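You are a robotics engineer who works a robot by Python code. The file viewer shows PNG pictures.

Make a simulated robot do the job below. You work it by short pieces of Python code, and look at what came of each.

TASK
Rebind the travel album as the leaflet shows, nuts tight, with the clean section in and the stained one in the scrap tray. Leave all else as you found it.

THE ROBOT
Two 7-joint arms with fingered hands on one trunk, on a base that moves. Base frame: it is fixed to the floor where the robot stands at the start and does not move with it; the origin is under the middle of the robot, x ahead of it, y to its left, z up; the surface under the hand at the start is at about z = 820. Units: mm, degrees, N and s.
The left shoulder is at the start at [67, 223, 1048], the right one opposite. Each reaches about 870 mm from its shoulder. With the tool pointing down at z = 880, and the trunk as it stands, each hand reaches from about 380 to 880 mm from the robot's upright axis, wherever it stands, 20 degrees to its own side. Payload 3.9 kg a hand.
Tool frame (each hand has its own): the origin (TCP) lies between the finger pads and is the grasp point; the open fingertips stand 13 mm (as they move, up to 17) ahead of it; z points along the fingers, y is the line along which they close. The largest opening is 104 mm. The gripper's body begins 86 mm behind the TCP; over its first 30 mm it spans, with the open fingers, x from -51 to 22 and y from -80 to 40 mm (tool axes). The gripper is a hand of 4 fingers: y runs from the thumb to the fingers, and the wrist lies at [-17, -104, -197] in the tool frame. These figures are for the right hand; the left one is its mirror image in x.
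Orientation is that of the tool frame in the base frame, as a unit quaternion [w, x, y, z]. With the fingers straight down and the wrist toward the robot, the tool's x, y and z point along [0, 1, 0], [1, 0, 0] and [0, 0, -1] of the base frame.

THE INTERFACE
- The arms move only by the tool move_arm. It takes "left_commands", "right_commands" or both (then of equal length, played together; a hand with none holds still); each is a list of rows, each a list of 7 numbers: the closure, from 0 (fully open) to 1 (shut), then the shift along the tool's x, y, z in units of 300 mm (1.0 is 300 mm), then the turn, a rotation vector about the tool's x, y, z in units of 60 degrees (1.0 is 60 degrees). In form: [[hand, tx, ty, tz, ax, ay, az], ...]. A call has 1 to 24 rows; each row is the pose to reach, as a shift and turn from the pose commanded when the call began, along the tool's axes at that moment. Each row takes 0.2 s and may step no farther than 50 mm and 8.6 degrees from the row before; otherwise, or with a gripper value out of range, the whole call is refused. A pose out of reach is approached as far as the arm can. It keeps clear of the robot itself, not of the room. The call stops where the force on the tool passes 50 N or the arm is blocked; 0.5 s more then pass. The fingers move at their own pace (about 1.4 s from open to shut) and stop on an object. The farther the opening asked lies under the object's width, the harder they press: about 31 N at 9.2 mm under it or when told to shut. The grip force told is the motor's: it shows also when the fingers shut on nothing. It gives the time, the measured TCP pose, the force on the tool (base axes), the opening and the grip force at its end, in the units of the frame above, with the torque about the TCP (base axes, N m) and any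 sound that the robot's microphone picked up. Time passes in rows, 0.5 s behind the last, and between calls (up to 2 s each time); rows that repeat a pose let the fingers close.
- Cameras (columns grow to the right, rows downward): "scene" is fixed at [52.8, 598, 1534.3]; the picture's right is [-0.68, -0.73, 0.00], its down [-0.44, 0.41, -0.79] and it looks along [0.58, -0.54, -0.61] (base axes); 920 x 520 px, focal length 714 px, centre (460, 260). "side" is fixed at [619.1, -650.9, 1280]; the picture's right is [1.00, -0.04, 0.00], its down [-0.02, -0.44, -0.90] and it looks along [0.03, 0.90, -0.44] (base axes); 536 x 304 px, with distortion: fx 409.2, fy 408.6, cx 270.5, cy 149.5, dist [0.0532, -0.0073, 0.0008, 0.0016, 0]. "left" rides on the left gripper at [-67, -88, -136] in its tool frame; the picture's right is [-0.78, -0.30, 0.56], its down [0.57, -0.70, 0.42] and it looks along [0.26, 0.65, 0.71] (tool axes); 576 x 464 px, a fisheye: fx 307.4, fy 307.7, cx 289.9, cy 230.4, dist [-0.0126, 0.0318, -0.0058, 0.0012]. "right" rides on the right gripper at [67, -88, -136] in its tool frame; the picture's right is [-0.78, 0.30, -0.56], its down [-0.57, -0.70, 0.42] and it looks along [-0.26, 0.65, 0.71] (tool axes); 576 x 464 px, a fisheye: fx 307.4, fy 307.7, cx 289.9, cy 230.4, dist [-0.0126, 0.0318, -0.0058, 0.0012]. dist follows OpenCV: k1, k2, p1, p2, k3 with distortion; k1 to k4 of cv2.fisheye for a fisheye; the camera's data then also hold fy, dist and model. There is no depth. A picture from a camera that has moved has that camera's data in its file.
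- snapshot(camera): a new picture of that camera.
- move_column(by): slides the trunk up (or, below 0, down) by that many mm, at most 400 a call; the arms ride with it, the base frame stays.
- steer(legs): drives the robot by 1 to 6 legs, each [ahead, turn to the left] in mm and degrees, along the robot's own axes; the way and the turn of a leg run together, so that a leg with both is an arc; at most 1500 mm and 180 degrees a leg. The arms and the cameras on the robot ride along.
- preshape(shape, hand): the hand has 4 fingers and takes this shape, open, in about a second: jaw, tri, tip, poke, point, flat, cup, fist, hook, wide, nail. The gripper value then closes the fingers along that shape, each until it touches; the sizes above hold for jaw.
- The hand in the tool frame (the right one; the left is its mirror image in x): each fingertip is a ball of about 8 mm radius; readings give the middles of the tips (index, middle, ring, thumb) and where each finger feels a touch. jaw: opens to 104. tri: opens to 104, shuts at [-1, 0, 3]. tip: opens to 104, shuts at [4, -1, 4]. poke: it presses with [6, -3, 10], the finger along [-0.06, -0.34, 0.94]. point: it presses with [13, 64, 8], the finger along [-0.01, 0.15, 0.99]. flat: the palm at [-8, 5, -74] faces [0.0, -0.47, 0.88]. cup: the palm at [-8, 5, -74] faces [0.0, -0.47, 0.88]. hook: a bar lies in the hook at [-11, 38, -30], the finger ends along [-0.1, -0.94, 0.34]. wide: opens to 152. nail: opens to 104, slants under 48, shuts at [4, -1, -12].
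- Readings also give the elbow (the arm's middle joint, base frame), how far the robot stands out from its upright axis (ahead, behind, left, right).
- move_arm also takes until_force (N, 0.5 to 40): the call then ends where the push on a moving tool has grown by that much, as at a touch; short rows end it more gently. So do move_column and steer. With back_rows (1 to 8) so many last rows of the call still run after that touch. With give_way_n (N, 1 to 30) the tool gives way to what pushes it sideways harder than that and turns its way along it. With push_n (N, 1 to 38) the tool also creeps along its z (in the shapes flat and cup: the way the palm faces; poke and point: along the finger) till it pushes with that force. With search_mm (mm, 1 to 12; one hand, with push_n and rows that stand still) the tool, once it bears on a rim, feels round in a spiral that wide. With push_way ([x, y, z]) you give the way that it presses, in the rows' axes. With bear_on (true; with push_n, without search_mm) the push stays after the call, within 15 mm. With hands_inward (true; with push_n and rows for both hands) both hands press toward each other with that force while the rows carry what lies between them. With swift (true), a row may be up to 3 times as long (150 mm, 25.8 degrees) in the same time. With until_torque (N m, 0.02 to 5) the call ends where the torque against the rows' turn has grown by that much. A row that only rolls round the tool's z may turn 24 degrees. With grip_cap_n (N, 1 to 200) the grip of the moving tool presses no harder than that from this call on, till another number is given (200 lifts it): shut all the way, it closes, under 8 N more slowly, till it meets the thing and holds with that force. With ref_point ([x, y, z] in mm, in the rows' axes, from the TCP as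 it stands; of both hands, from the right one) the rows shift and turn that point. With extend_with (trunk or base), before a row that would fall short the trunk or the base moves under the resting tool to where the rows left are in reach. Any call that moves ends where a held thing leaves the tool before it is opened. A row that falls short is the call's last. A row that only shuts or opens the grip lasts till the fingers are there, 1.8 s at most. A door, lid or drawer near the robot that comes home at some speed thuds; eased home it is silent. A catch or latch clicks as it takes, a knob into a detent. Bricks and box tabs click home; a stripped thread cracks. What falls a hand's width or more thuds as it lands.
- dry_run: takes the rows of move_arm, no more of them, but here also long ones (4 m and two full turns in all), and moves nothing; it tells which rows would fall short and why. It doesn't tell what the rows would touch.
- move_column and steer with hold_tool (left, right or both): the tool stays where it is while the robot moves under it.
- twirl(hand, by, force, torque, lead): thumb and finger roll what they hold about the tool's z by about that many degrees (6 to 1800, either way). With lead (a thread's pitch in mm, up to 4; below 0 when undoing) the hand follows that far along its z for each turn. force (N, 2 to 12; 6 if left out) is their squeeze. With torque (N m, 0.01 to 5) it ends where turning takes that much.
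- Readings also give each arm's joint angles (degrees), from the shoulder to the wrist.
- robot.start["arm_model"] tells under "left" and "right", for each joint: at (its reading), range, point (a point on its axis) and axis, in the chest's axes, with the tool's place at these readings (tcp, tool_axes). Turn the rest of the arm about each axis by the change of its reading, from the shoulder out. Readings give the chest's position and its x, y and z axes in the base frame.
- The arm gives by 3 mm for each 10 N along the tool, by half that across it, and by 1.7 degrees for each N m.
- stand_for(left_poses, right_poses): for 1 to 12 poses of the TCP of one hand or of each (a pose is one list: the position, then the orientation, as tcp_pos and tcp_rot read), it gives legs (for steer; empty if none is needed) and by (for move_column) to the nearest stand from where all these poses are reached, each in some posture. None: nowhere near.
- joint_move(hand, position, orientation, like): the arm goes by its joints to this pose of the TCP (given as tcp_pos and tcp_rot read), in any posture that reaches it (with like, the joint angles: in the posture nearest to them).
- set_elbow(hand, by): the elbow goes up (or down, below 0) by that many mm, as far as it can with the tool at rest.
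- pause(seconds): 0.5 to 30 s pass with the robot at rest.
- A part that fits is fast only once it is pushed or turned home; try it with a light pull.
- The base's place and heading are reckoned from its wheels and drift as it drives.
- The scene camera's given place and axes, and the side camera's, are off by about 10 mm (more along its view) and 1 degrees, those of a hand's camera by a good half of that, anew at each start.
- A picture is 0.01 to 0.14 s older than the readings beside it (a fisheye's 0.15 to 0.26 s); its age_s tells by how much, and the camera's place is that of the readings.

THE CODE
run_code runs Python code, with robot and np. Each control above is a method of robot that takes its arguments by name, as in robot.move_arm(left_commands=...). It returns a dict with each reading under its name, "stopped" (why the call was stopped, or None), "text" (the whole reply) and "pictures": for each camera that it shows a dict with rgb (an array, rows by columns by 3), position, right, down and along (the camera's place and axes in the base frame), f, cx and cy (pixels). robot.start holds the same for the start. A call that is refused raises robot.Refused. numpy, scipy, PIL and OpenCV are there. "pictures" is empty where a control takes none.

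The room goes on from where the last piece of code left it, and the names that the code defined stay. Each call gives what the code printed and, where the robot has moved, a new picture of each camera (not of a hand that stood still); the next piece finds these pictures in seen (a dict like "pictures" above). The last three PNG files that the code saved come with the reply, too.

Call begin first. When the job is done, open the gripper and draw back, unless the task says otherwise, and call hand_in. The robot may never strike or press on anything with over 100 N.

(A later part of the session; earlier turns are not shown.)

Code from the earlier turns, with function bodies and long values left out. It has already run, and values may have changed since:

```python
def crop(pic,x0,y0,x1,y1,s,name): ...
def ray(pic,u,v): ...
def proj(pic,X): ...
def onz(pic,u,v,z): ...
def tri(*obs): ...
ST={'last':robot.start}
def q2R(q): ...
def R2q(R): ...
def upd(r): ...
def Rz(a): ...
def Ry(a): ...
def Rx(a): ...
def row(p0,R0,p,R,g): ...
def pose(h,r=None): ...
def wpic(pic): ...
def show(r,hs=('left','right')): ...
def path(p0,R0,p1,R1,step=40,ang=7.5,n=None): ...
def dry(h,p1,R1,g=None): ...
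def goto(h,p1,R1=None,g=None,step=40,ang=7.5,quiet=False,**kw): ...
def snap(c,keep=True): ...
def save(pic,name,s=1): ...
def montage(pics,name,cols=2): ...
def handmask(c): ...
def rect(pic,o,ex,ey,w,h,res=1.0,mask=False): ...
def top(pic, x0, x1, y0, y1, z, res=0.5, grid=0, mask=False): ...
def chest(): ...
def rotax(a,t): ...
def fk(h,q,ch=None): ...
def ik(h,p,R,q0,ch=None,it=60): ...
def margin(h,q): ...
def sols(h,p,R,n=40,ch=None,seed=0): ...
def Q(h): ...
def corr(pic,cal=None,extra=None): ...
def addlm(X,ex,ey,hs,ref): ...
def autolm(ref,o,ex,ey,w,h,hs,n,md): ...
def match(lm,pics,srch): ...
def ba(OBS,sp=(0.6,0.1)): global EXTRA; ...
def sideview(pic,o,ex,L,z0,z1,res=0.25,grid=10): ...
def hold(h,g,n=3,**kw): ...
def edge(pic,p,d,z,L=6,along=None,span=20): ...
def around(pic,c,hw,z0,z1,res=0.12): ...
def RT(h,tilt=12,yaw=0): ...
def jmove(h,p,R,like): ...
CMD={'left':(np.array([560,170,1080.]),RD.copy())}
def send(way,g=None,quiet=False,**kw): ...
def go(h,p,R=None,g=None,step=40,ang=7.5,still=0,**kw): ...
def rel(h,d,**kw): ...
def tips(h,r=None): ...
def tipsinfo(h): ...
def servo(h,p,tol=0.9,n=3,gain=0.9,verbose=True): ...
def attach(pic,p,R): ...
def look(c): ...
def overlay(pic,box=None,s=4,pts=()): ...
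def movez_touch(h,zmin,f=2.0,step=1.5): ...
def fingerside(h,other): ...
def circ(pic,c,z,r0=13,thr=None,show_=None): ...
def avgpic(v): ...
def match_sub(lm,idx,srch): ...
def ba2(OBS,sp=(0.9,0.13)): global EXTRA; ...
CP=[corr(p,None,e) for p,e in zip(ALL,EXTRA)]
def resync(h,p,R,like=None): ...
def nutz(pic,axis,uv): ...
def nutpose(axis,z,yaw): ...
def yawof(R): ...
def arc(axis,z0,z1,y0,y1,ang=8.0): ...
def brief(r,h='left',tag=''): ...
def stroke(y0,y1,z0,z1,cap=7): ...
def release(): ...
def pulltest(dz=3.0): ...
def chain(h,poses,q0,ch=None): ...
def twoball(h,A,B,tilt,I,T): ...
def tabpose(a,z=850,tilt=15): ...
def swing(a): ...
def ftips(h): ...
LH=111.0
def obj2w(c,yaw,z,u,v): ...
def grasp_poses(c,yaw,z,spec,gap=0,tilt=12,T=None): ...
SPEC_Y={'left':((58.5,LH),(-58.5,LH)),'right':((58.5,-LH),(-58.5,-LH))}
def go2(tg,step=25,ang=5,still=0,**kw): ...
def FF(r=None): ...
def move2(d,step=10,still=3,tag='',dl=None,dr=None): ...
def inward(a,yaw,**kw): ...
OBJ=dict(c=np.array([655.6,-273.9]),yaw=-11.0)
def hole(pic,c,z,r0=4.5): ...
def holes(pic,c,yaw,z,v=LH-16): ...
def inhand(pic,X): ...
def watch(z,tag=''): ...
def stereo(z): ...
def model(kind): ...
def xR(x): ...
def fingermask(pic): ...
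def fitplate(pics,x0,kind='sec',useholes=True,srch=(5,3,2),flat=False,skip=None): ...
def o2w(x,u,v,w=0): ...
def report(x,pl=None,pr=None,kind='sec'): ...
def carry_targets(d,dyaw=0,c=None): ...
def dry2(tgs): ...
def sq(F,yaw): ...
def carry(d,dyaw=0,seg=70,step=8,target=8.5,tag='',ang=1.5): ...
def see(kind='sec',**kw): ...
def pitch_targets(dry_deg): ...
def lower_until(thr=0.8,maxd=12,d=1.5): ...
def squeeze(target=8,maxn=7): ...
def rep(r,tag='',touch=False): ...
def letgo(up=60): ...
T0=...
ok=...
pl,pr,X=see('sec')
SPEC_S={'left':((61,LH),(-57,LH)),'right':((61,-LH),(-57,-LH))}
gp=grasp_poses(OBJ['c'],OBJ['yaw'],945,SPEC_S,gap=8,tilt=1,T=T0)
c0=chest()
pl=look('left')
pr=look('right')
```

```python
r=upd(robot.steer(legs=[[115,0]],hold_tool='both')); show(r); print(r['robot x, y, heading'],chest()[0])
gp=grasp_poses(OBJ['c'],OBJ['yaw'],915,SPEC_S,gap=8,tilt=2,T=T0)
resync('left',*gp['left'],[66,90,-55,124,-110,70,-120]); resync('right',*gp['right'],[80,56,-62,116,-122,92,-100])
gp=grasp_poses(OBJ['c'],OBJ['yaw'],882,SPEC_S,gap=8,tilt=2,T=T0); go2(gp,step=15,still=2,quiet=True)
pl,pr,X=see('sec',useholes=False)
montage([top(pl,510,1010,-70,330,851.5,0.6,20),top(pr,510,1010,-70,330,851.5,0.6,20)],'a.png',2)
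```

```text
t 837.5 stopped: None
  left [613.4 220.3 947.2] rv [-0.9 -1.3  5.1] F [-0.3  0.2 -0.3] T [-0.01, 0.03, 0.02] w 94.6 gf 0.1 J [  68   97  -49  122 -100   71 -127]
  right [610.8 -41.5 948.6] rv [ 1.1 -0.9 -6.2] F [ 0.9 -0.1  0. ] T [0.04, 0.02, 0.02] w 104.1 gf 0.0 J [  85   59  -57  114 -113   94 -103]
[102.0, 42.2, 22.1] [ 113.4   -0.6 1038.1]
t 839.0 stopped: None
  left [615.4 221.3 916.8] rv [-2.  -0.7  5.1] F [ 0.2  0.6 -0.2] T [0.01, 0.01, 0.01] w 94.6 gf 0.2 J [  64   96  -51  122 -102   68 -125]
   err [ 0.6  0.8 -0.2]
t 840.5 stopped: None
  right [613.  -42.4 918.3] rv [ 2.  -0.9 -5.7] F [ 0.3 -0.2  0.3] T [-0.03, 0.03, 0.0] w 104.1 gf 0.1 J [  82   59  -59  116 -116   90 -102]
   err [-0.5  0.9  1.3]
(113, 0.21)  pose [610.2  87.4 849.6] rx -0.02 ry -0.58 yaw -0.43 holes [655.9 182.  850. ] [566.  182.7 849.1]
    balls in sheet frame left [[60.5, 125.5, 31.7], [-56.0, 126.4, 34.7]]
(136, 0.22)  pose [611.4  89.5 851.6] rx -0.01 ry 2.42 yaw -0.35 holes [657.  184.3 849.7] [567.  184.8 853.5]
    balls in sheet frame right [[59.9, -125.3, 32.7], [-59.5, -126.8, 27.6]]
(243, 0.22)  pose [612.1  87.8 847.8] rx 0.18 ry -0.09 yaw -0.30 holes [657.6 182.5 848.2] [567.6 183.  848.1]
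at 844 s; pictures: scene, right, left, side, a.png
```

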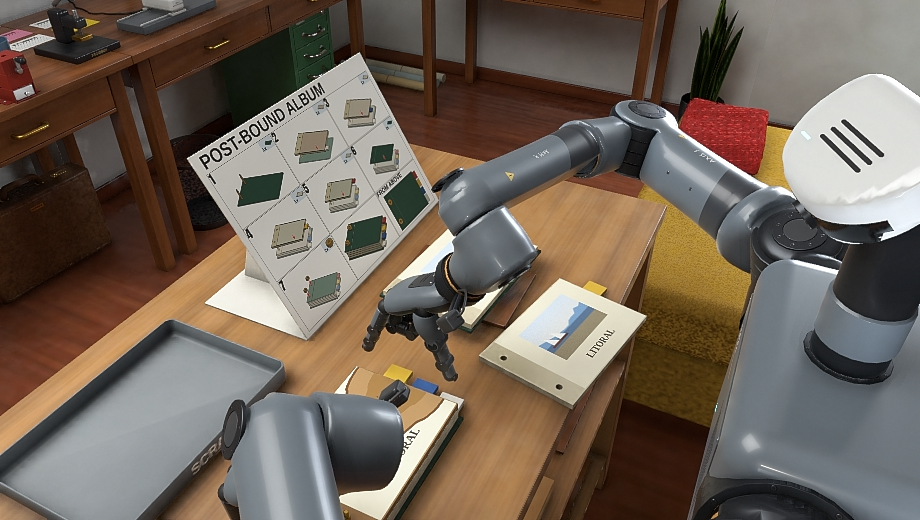

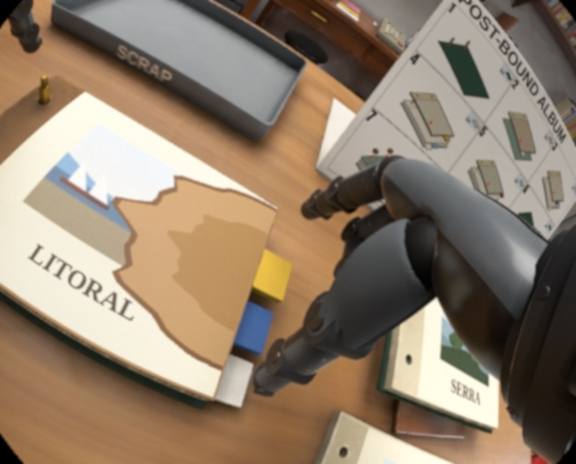

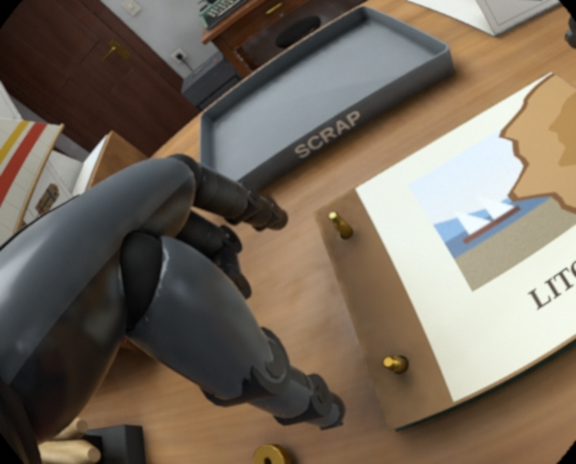

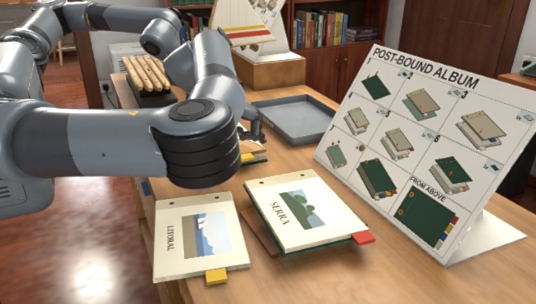

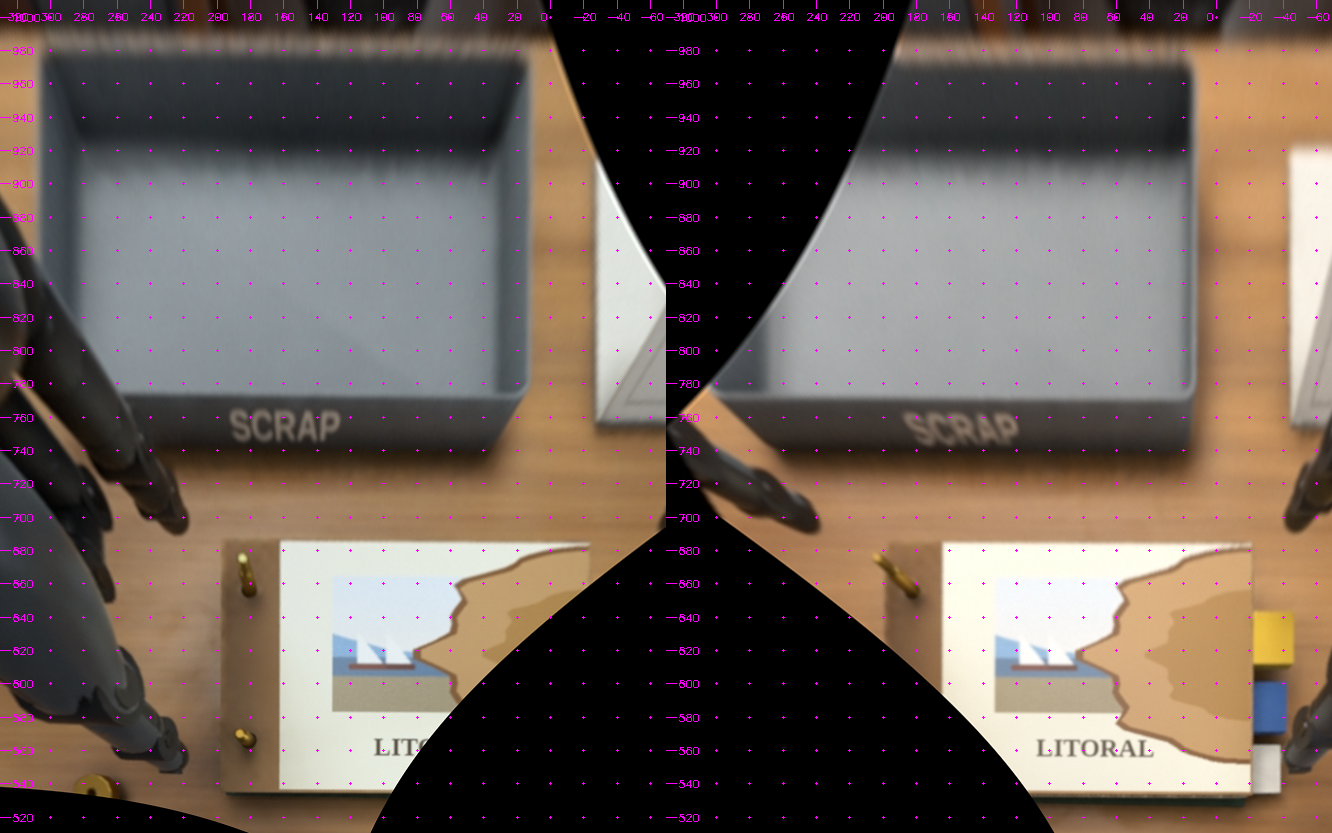

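```python
OBJ.update(c=np.array([610.8,87.8]),yaw=-0.35,z=851.5)
move2([-1,0,-33.5],dl=[0,-4,0],dr=[0,2.5,0],step=6,still=3,tag='down')
for h in('left','right'): tipsinfo(h)
F=move2([0,0,0],dl=[0,-4,0],dr=[0,4,0],step=1.5,still=3,tag='near')
squeeze(8.5); rep(ST['last'],touch=True)
move2([0,0,5],step=1.5,still=4,tag='lift'); OBJ['z']=855.5; rep(ST['last'],touch=True)
pl,pr,X=see('sec',useholes=False)
montage([overlay(pl,(200,160,480,460),3),overlay(pr,(110,160,390,460),3)],'a.png')
```

```text
down t 847.4 | l err [ 0.1 -0.3  0.8] F [-0.2  0.   0. ] | r err [0.9 1.1 1.5] F [ 0.1 -0.2 -0. ] 
left index [670.6 208.9 847.9] thumb [554.  210.6 849.9] mid [612.3 209.7 848.9]
right index [672.3 -33.5 850.1] thumb [552.8 -34.2 850.1] mid [612.6 -33.9 850.1]
near t 849.3 | l err [-0.7 -0.3  1.5] F [ 0.1  1.1 -0.1] | r err [0.3 0.7 0. ] F [-0.6 -1.5  0.3] 
squeeze t 851.1 | l err [-0.   0.4 -0.2] F [-0.5  2.7 -0.1] | r err [ 0.4 -0.4 -0.1] F [ 0.1 -2.7  0.1] 
squeeze t 852.9 | l err [ 1.8  0.4 -0.9] F [ 1.4  5.5 -0.3] | r err [ 0.4 -1.6 -1. ] F [-0.5 -5.4 -0.2] 
squeeze t 854.7 | l err [ 1.7  1.1 -1.1] F [ 2.2  7.6 -0.5] | r err [ 1.  -2.3 -0.8] F [-0.5 -8.7 -0.4] 
tips [[-11.5, 50.0, 4.6], [0.7, -63.4, -1.6]] [[12.3, 57.2, 2.9], [-0.4, -64.2, -0.8]]
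 t 854.7 | l err [ 1.7  1.1 -1.1] F [ 2.2  7.6 -0.5] | r err [ 1.  -2.3 -0.8] F [-0.5 -8.7 -0.4] 
       left_touch: [[-17.0, 49.1, 2.8], -, -, [-6.5, -62.8, -2.2]]
       right_touch: [[17.8, 57.2, 0.7], -, -, [6.6, -64.2, -2.4]]
lift t 856.8 | l err [ 1.6  3.7 -1.6] F [ 1.3  8.2 -1.1] | r err [ 0.8 -2.4  0. ] F [ 0.2 -8.3 -1.3] 
 t 856.8 | l err [ 1.6  3.7 -1.6] F [ 1.3  8.2 -1.1] | r err [ 0.8 -2.4  0. ] F [ 0.2 -8.3 -1.3] 
       left_touch: [[-16.6, 46.5, 2.5], -, -, [-6.1, -64.0, -2.2]]
       right_touch: [[16.9, 46.9, 4.1], -, -, [7.8, -66.7, -2.8]]
(81, 0.21)  pose [610.2  89.7 851.7] rx -0.46 ry 1.37 yaw -0.74 holes [656.4 184.1 849.9] [566.4 185.2 852. ]
    balls in sheet frame left [[52.6, 115.6, 0.4], [-60.8, 117.5, 3.5]]
(108, 0.21)  pose [609.9  89.7 855.8] rx -0.01 ry 3.22 yaw -0.63 holes [655.9 184.2 853.3] [566.  185.2 858.4]
    balls in sheet frame right [[54.9, -118.0, -0.4], [-60.4, -118.7, -3.3]]
(199, 0.39)  pose [610.3  88.5 853.4] rx -0.03 ry 2.09 yaw -0.66 holes [656.4 183.  851.7] [566.5 184.  855. ]
at 858 s; pictures: scene, right, left, side, a.png
```

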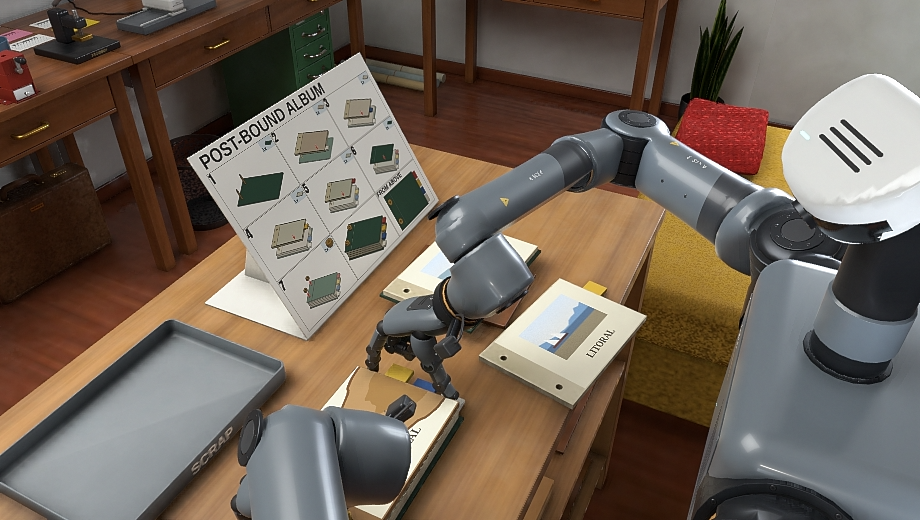

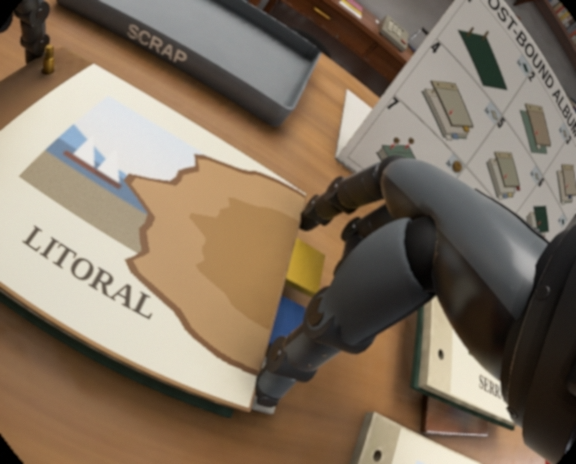

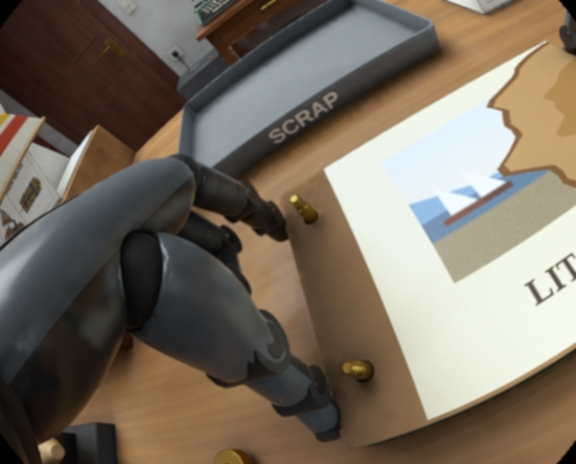

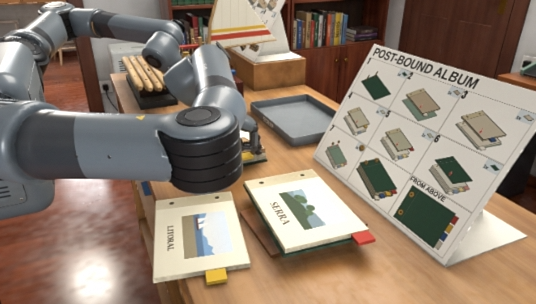

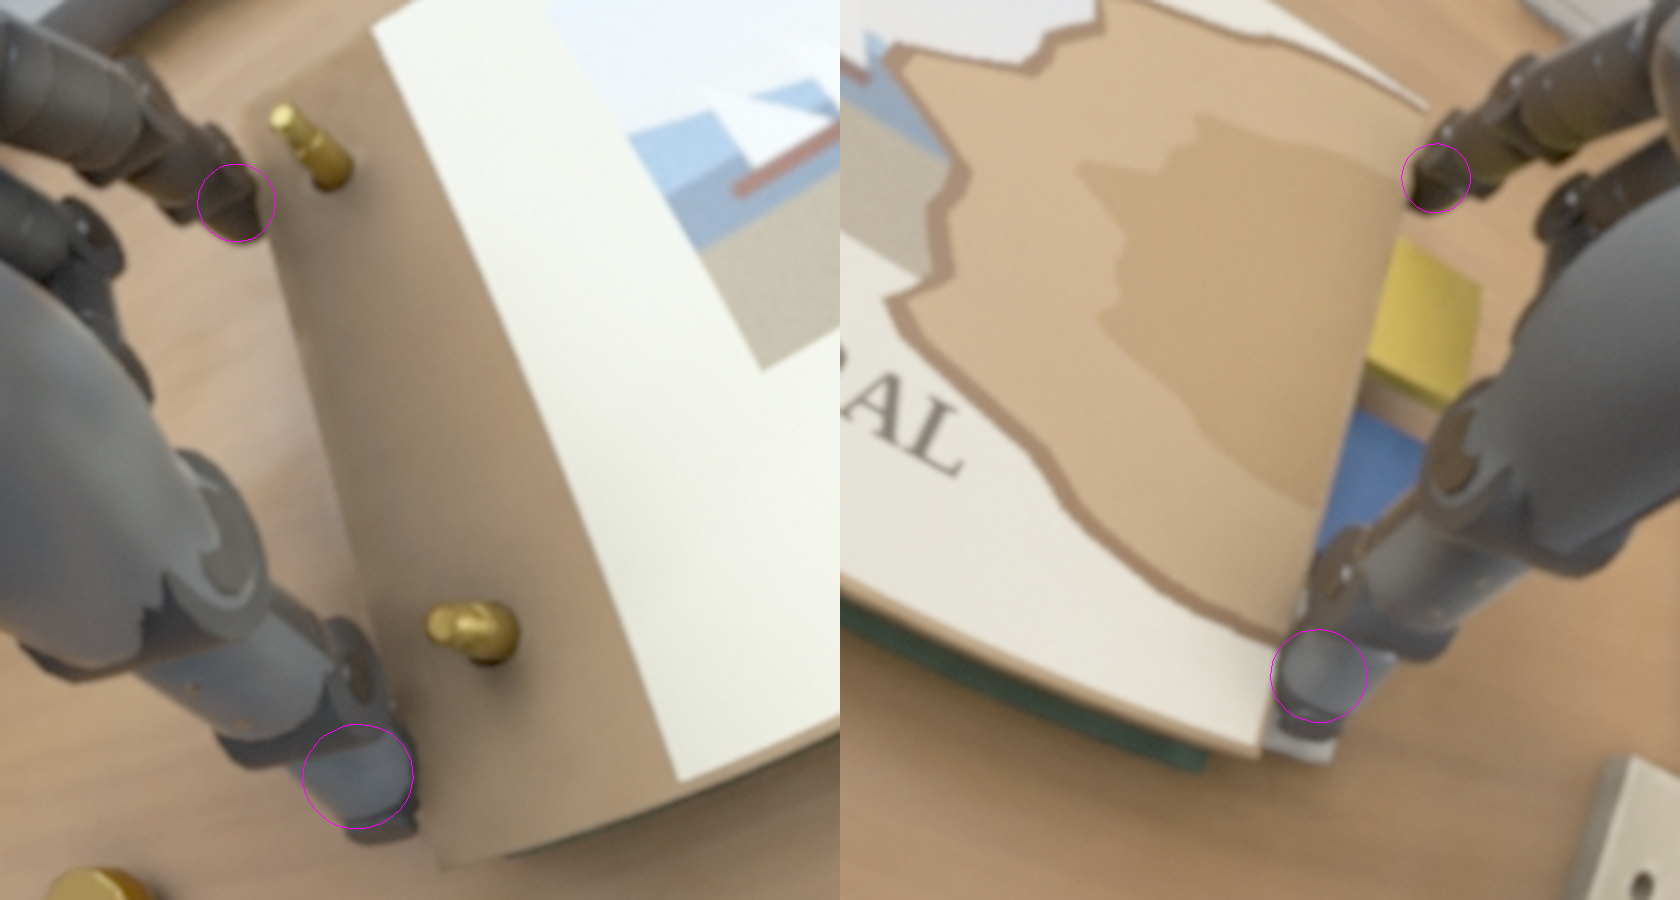

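```python
OBJ.update(c=np.array([610.3,88.3]),yaw=-0.6,z=855)
ok=True
for d in (7,7,8,9):
    ok=ok and carry([0,0,d],step=1.8,target=9)
    if -(FF()['left'][2]+FF()['right'][2])>4.5: ok=False
ok=ok and carry([0,0,10],step=5,target=9)
rep(ST['last'],touch=True); print(ST['last']['left_fingertips'][0::3],ST['last']['right_fingertips'][0::3])
pl,pr,X=see('sec')
dry2([carry_targets([130,38,0],1),carry_targets([262,77,0],2),carry_targets([262,77,-62],2)])
```

```text
t 861.6 | l err [ 0.4  3.8 -2.4] F [ 0.1  9.7 -1. ] | r err [ 0.6 -2.  -0.4] F [-0.2 -9.7 -1. ] 
   squeeze 9.7  weight 2.0
 t 863.8 | l err [ 0.8  3.2 -1.7] F [ 1.1  9.5 -1.2] | r err [ 1.1 -2.7  0. ] F [-0.4 -9.4 -1.3] 
   squeeze 9.5  weight 2.5
 t 866.0 | l err [ 0.3  3.2 -1.7] F [ 0.5 10.2 -1.1] | r err [ 1.5 -1.4 -0.6] F [ -0.4 -10.1  -1.1] 
   squeeze 10.2  weight 2.1
 t 868.4 | l err [-0.2  3.4 -2.1] F [ 0.1  9.1 -1. ] | r err [ 1.3 -1.9 -0.9] F [-0.1 -8.7 -1.2] 
   squeeze 8.9  weight 2.3
 t 870.2 | l err [-0.3  3.5 -2. ] F [-0.1  7.8 -1. ] | r err [ 0.3 -3.3  0.4] F [-0.2 -8.1 -1. ] 
   squeeze 8.0  weight 2.0
 t 870.2 | l err [-0.3  3.5 -2. ] F [-0.1  7.8 -1. ] | r err [ 0.3 -3.3  0.4] F [-0.2 -8.1 -1. ] 
       left_touch: [[-18.1, 54.3, 2.5], -, -, [-6.1, -65.2, -2.6]]
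       right_touch: [[17.4, 47.7, 3.9], -, -, [5.7, -66.4, -1.7]]
[[-11.2, 55.9, 3.1], [0.0, -64.8, -0.8]] [[10.3, 47.5, 4.8], [-1.1, -65.2, -1.8]]
(124, 0.48)  pose [608.8  86.8 897.5] rx -0.71 ry 4.36 yaw 1.18 holes [651.6 182.7 892.9] [561.9 180.8 899.8]
    balls in sheet frame left [[64.4, 117.4, 1.8], [-56.6, 120.8, -5.2]]
(136, 0.24)  pose [608.8  87.6 895.5] rx -0.10 ry 3.42 yaw 0.15 holes [653.5 182.7 892.7] [563.7 182.5 898.1]
    balls in sheet frame right [[52.9, -118.3, 0.3], [-60.6, -118.1, -2.0]]
(275, 0.47)  pose [608.6  87.1 894.9] rx 0.25 ry 3.16 yaw 0.53 holes [652.6 182.5 892.9] [562.8 181.7 897.8]
reach ok
at 873 s; pictures: scene, right, left, side
```

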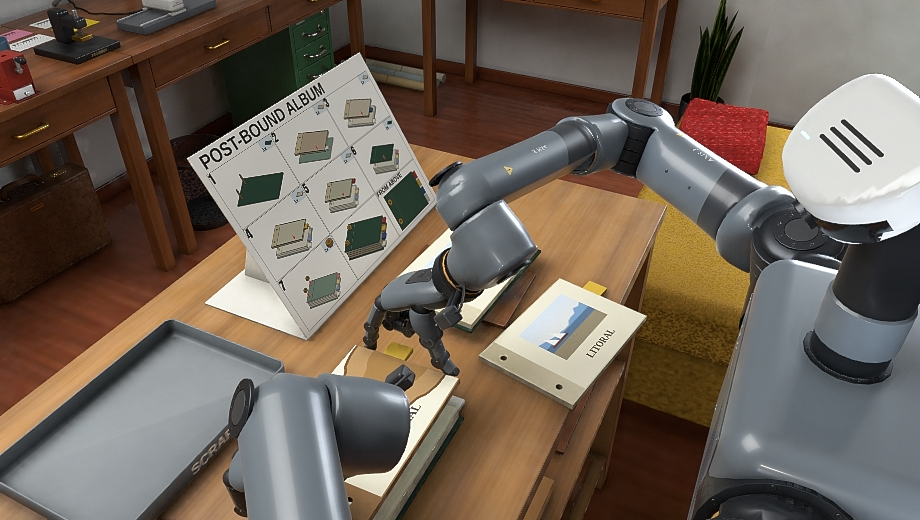

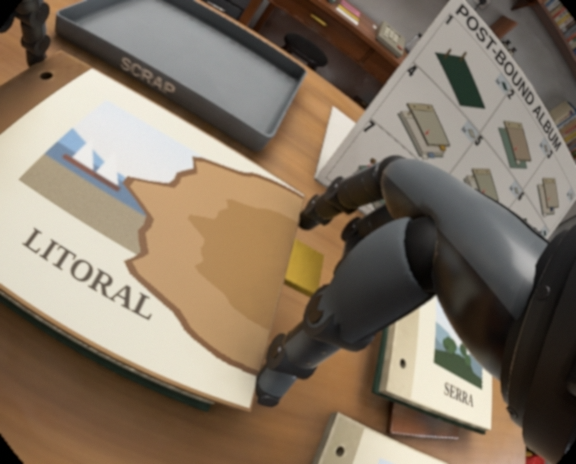

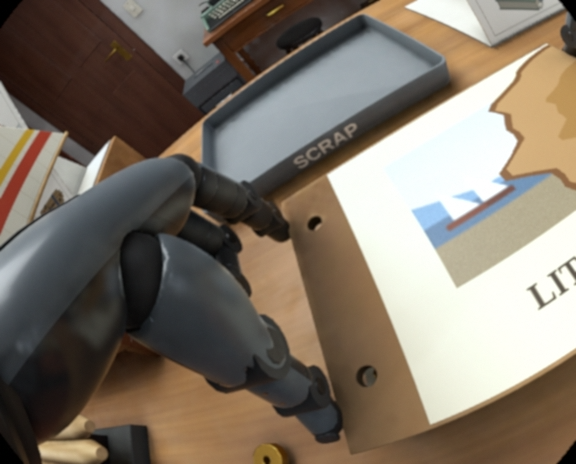

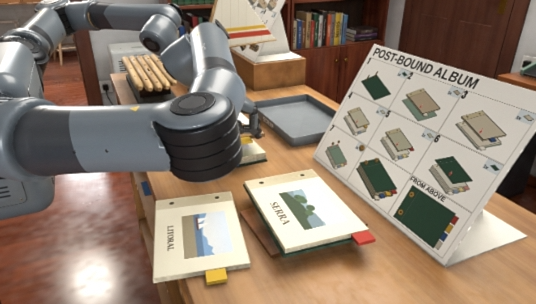

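```python
import inspect
ok=carry([262,77.5,0],dyaw=2.6,seg=70,step=10)
print(ok,OBJ)
```

```text
   squeeze 8.6  weight 2.8
   squeeze 6.3  weight 2.0
   adjust t 881.5 | l err [ 0.1  4.1 -2.9] F [ 0.6  7.9 -1. ] | r err [ 2.1 -3.6 -0.5] F [-0.2 -8.  -0.9] 
   squeeze 9.8  weight 2.0
 t 887.2 | l err [ 2.   3.2 -2.1] F [ 0.   8.9 -1.3] | r err [ 2.4 -5.1 -0.5] F [ 0.2 -8.2 -1.2] 
   squeeze 8.5  weight 2.5
True {'c': array([872.3, 165.8]), 'yaw': 2.0, 'z': np.float64(896.0)}
at 887 s; pictures: scene, right, left, side
```

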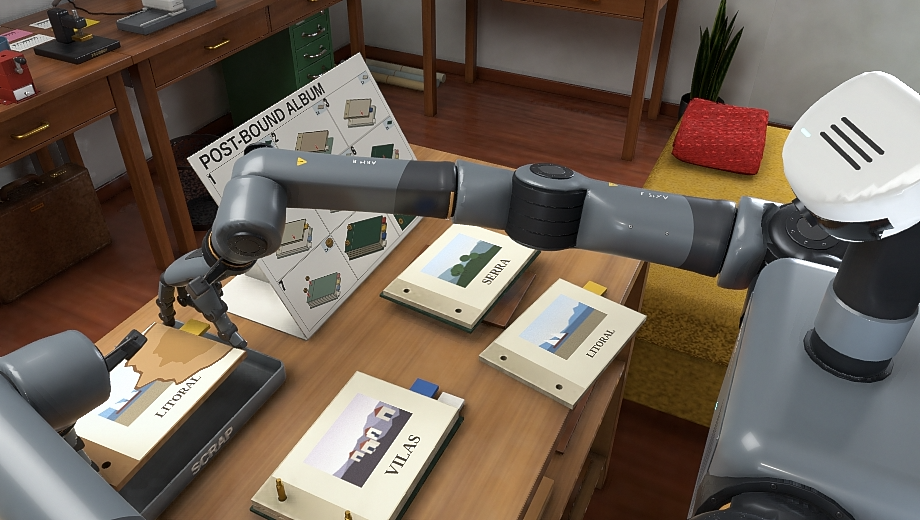

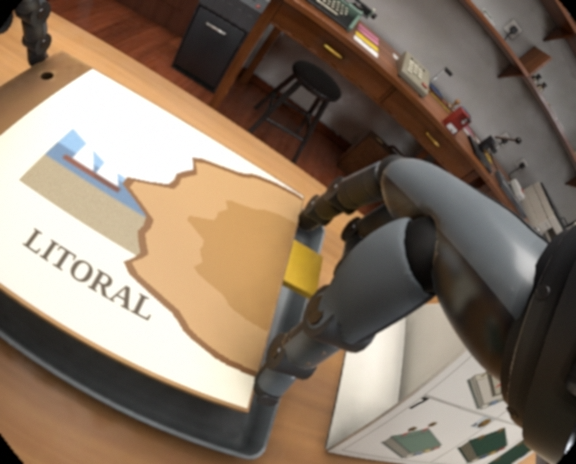

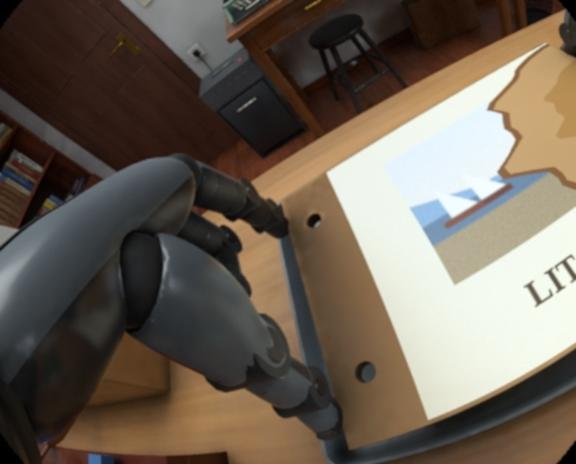

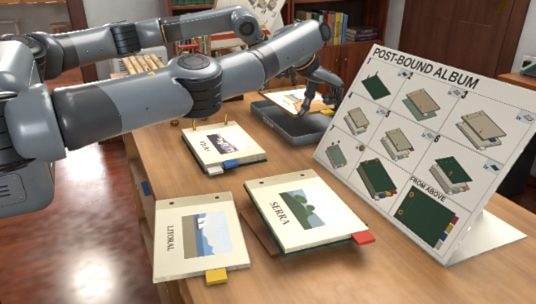

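```python
ok=carry([0,0,-28],seg=70,step=7)
pl=look('left'); pr=look('right')
a=top(pl,760,1010,-10,330,845,res=0.5,grid=20); b=top(pr,760,1010,-10,330,845,res=0.5,grid=20)
print(type(a))
montage([a,b],'m.png')
for h in ('left','right'): print(h,tips(h) if False else '', ST['last'][h+'_fingertips'])
```

```text
t 891.4 | l err [ 1.1  4.1 -2.1] F [ 0.4  8.4 -1.2] | r err [ 2.1 -4.3 -1.4] F [-0.3 -8.6 -0.7] 
   squeeze 8.5  weight 1.9
<class 'numpy.ndarray'>
left  [[-10.9, 48.0, 4.9], [11.2, -3.4, -46.1], [29.6, -6.6, -53.5], [0.1, -64.0, -2.1]]
right  [[12.0, 48.6, 5.9], [-10.9, -3.4, -45.5], [-29.9, -7.5, -54.5], [0.0, -65.0, -1.4]]
at 893 s; pictures: scene, right, left, side, m.png
```

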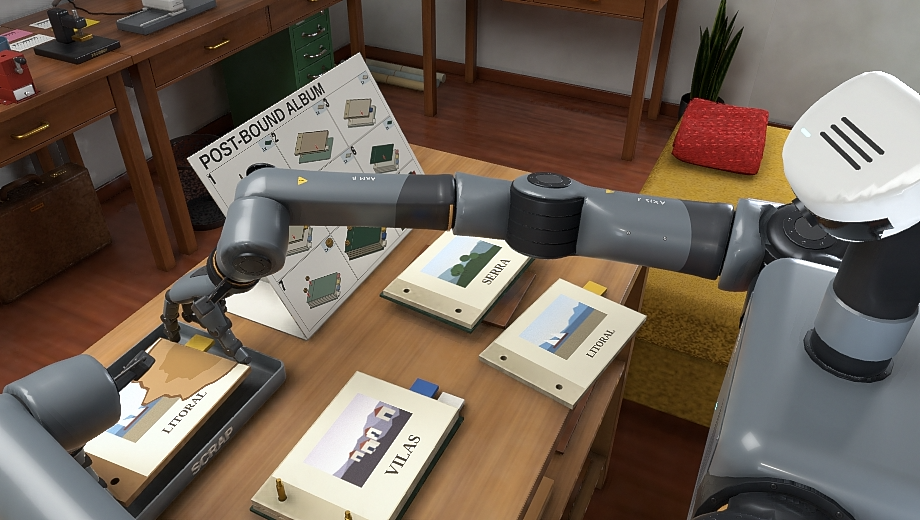

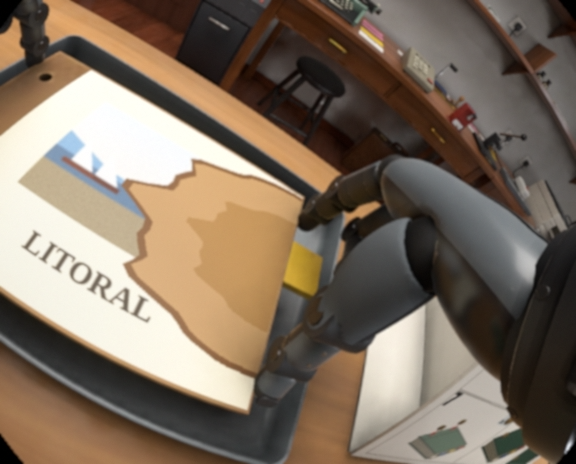

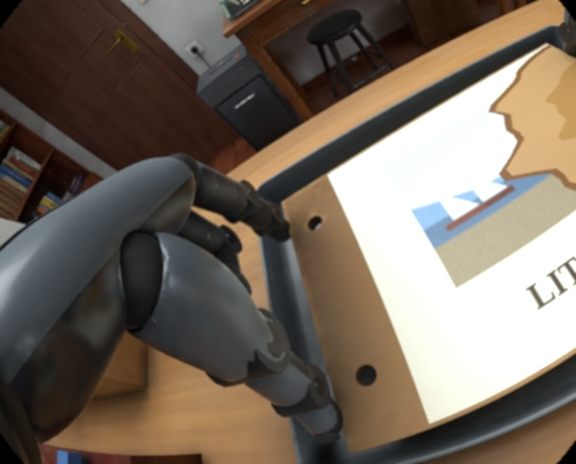

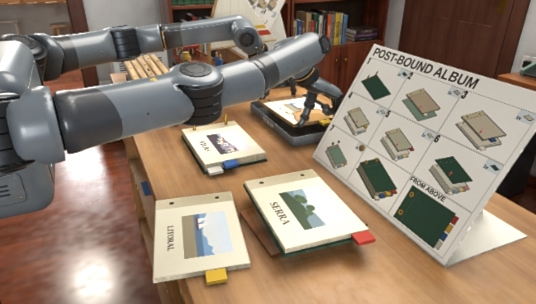

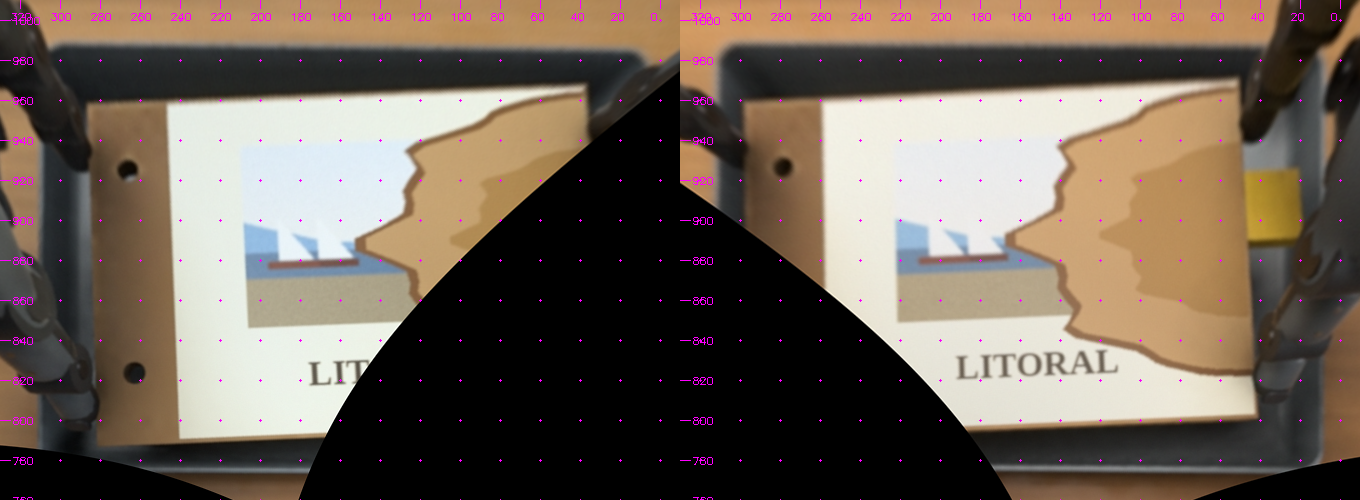

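```python
ok=carry([5,-2,0],dyaw=-1.5,step=5)
for i in range(3):
    F=move2([0,0,-8],step=4,still=3,tag='down'); OBJ['z']-=8
    if F['left'][2]+F['right'][2]>0: break
print(OBJ)
print(lower_until(thr=0.8,maxd=16,d=2), OBJ)
```

```text
t 896.3 | l err [ 1.3 -1.7 -0.2] F [ 0.2  2.4 -0.3] | r err [1.4 1.4 0.3] F [ 0.1 -2.7 -0.2] 
   squeeze 2.6  weight 0.6
   adjust t 897.3 | l err [-0.3  1.7  0.5] F [ 0.3 -0.   0. ] | r err [0.3 0.2 0.3] F [ 0.4 -0.2  0.2] 
down t 898.4 | l err [1.  0.8 0.1] F [0.2 0.  0.1] | r err [ 1.1 -0.  -0.8] F [ 0.3 -0.3  0.1] 
{'c': array([877.3, 163.8]), 'yaw': 0.5, 'z': np.float64(860.0)}
down 2.0 t 899.5 | l err [ 0.1 -0.7 -0.2] F [-0.   0.2 -0.4] | r err [ 1.3  0.5 -0.4] F [-0.1  0.  -0.2] 
down 4.0 t 900.7 | l err [ 0.6 -0.6 -0.9] F [ 0.3  0.3 -0.3] | r err [1.3 0.1 0.1] F [ 0.1  0.2 -0.1] 
down 6.0 t 901.8 | l err [0.7 0.4 1.3] F [ 0.  -0.1  0.1] | r err [ 0.7 -0.6  1.4] F [ 0.2 -0.  -0.1] 
down 8.0 t 902.9 | l err [0.4 0.  0.7] F [-0.1  0.   0.1] | r err [ 0.5 -0.1 -0.1] F [-0.2  0.1  0.5] 
down 10.0 t 904.0 | l err [1.7 0.5 0.6] F [-0.  -0.1  0.1] | r err [-0.2  1.6  0.8] F [ 0.1 -0.2 -0.4] 
down 12.0 t 905.1 | l err [-0.4 -0.1  0.9] F [-0.2 -0.1  0. ] | r err [ 0.8 -1.6 -0.5] F [ 0.  -0.1  0.3] 
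down 14.0 t 906.3 | l err [ 0.7 -1.1  0. ] F [ 0.1  0.  -0. ] | r err [ 0.1  1.6 -0.1] F [ 0.1  0.1 -0.1] 
down 16.0 t 907.3 | l err [ 2.2 -0.2 -0.3] F [0.1 0.2 0.2] | r err [ 1.  -0.1  0.5] F [ 0.  -0.4 -0.2] 
16 {'c': array([877.3, 163.8]), 'yaw': 0.5, 'z': np.float64(844.0)}
at 907 s; pictures: scene, right, left, side
```

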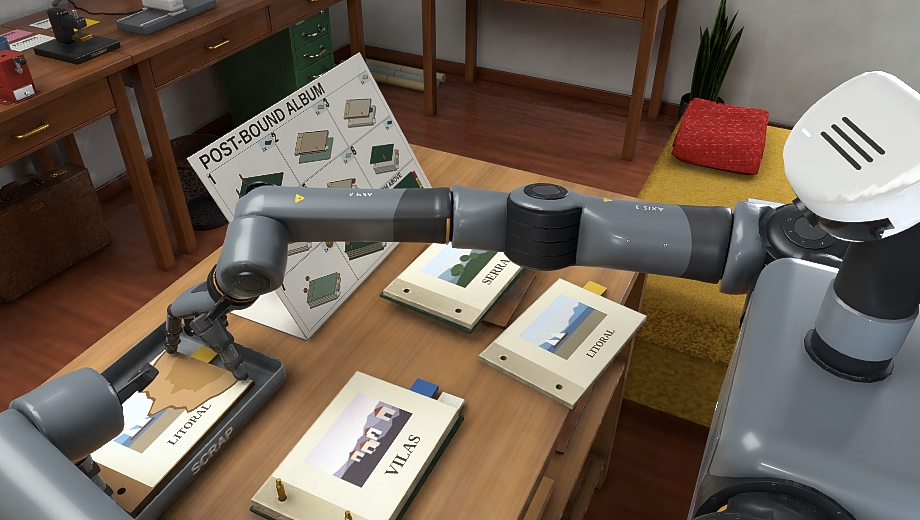

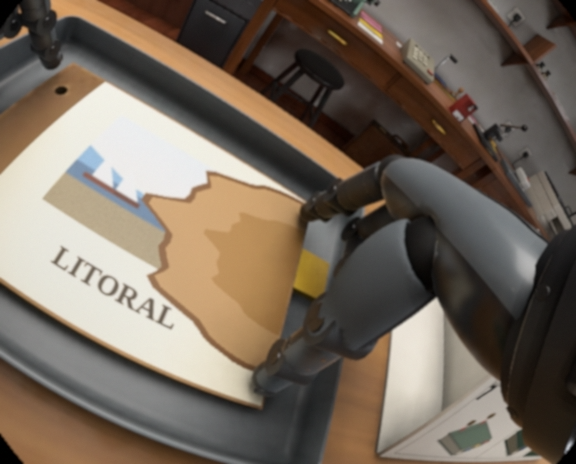

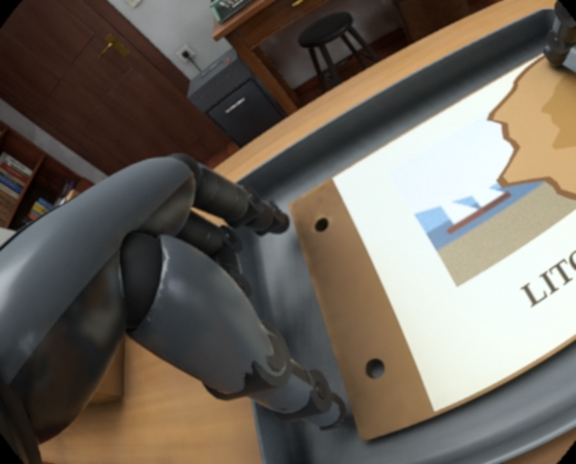

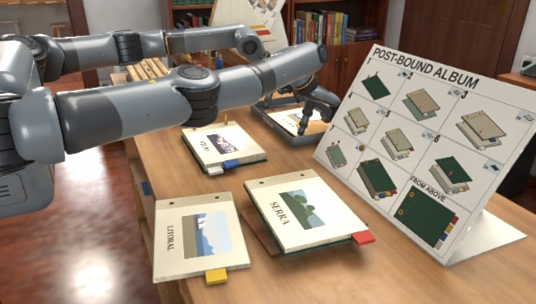

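```python
print(ST['last']['text'][-600:])
move2([0,0,70],step=15,still=2,tag='up')
OBJ.update(c=np.array([877.,164.]),yaw=0,z=831.)
pl,pr,xs=see('sec')
a=top(pl,760,1010,-10,330,832,res=0.5,grid=20); b=top(pr,760,1010,-10,330,832,res=0.5,grid=20)
montage([a,b],'m.png')
```

```text
.1
right_shape: tip
right_fingertips: [[11.6, 57.1, 3.9], [-10.9, -3.4, -45.5], [-29.9, -7.5, -54.5], [0.0, -60.1, 0.7]]
right_joint angles: [89.7, 10.8, -62.0, 23.0, -122.2, 60.2, -140.8]
right_elbow: [508.5, 35.4, 1054.8]
left joints allow a turn about the tool's z of: [0.0, -70.0]
right joints allow a turn about the tool's z of: [10.0, -20.0]
trunk travel left (down, up): [-491.0, 449.0]
robot x, y, heading: [101.9, 42.1, 22.1]
stands out: [838.0, 243.0, 453.0, 291.0]
chest position: [104.7, 42.4, 1039.1]
chest axes: [[0.9275, 0.3739, -0.0003], [-0.3739, 0.9275, 0.0], [0.0003, 0.0001, 1.0]]
up t 908.8 | l err [ 1.5 -0.1 -0.3] F [-0.2 -0.1  0.5] | r err [ 1.4 -0.1  0.6] F [ 0.2  0.1 -0. ] 
(96, 0.28)  pose [879.8 161.7 846.2] rx 0.37 ry 12.05 yaw 1.61 holes [921.2 257.9 837.4] [833.2 255.4 856.2]
    balls in sheet frame left [[42.8, 111.8, 75.5], [-69.3, 114.3, 52.5]]
(165, 0.28)  pose [880.8 157.1 832.3] rx -0.10 ry 2.19 yaw 1.29 holes [923.6 253.1 830.4] [833.7 251.1 833.8]
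    balls in sheet frame right [[54.3, -105.9, 82.4], [-63.5, -105.3, 79.0]]
(336, 0.56)  pose [880.6 155.6 831.7] rx 1.14 ry 2.58 yaw 1.69 holes [922.8 251.9 831.6] [832.9 249.2 835.6]
at 909 s; pictures: scene, right, left, side, m.png
```

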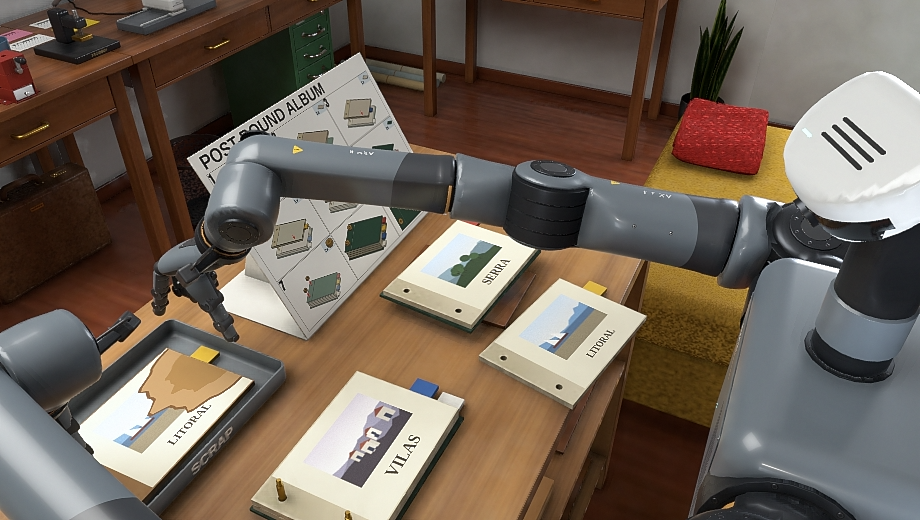

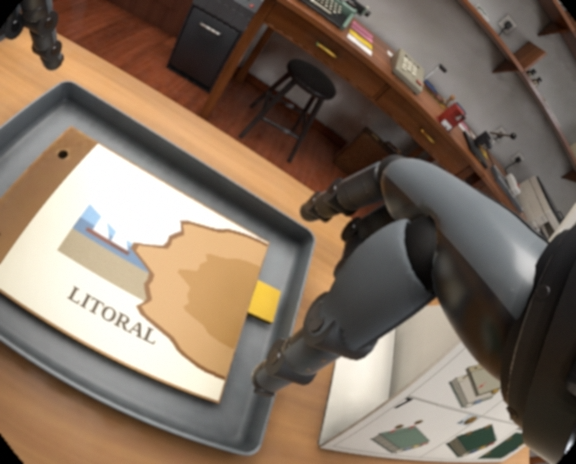

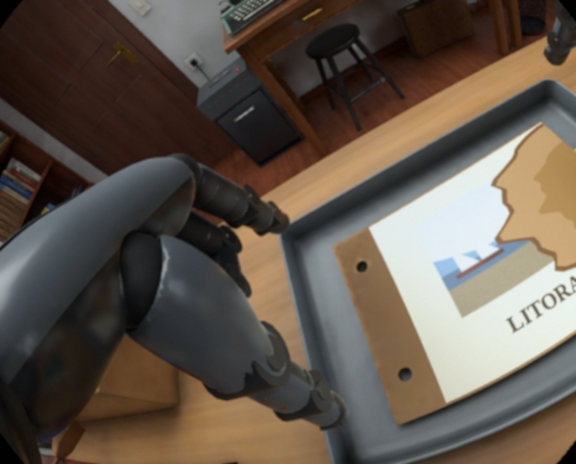

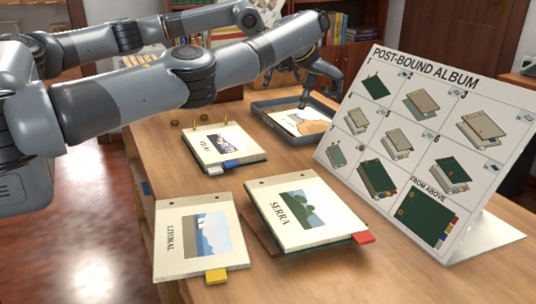

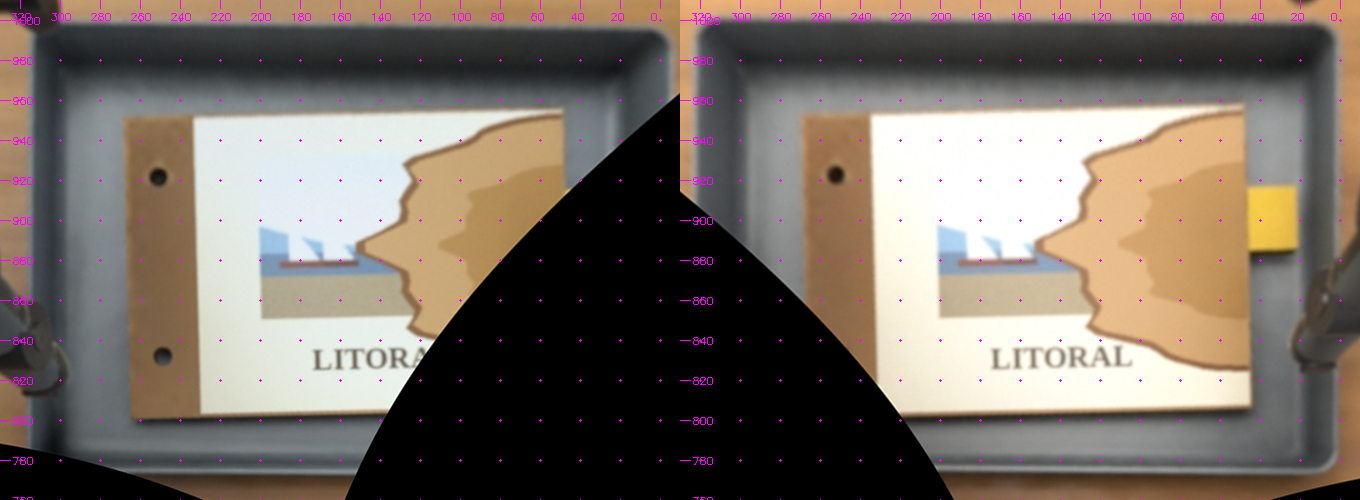

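```python
for h in ('left','right'): print(h,CMD[h][0],np.round(CMD[h][1],3))
tg=grasp_poses(np.array([611.,88.]),0,935,SPEC_Y,gap=5,tilt=7,T=T0)
for h in tg: print(h,tg[h][0],np.round(tg[h][1],3))
r=go2({h:(CMD[h][0]+[0,0,20],CMD[h][1]) for h in tg},quiet=True)
r=go2(tg,step=25,still=2)
print(Q('left'),Q('right'))
```

```text
left [878.5 281.3 914.5] [[-0.1  1.   0. ]
 [ 1.   0.1 -0. ]
 [-0.   0.  -1. ]]
right [881.8  45.3 914.5] [[ 0.1  1.   0. ]
 [ 1.  -0.1  0. ]
 [ 0.   0.  -1. ]]
left [611.2 217.1 936.5] [[-0.1  1.   0. ]
 [ 1.   0.1 -0.1]
 [-0.1  0.  -1. ]]
right [611.2 -41.  936.4] [[ 0.1  1.   0. ]
 [ 1.  -0.1  0.1]
 [ 0.1  0.  -1. ]]
t 912.9 stopped: None
  left [610.5 216.8 936. ] rv [-7.  -0.7  5.5] F [-1.1 -1.3  0.8] T [-0.01, 0.02, 0.0] w 101.3 gf 0.1 J [  61   99  -45  122  -96   65 -126]
  right [611.6 -41.5 936.3] rv [ 6.9 -0.9 -5.3] F [-0.   0.4  0.4] T [0.0, 0.0, 0.03] w 101.9 gf 0.1 J [  79   62  -54  117 -114   88 -102]
   err left [-0.7 -0.3 -0.5]
   err right [ 0.4 -0.6 -0.1]
[  60.8   99.2  -45.2  122.1  -96.4   64.8 -125.9] [  79.2   61.6  -54.   116.6 -113.7   87.6 -102.3]
at 913 s; pictures: scene, right, left, side
```

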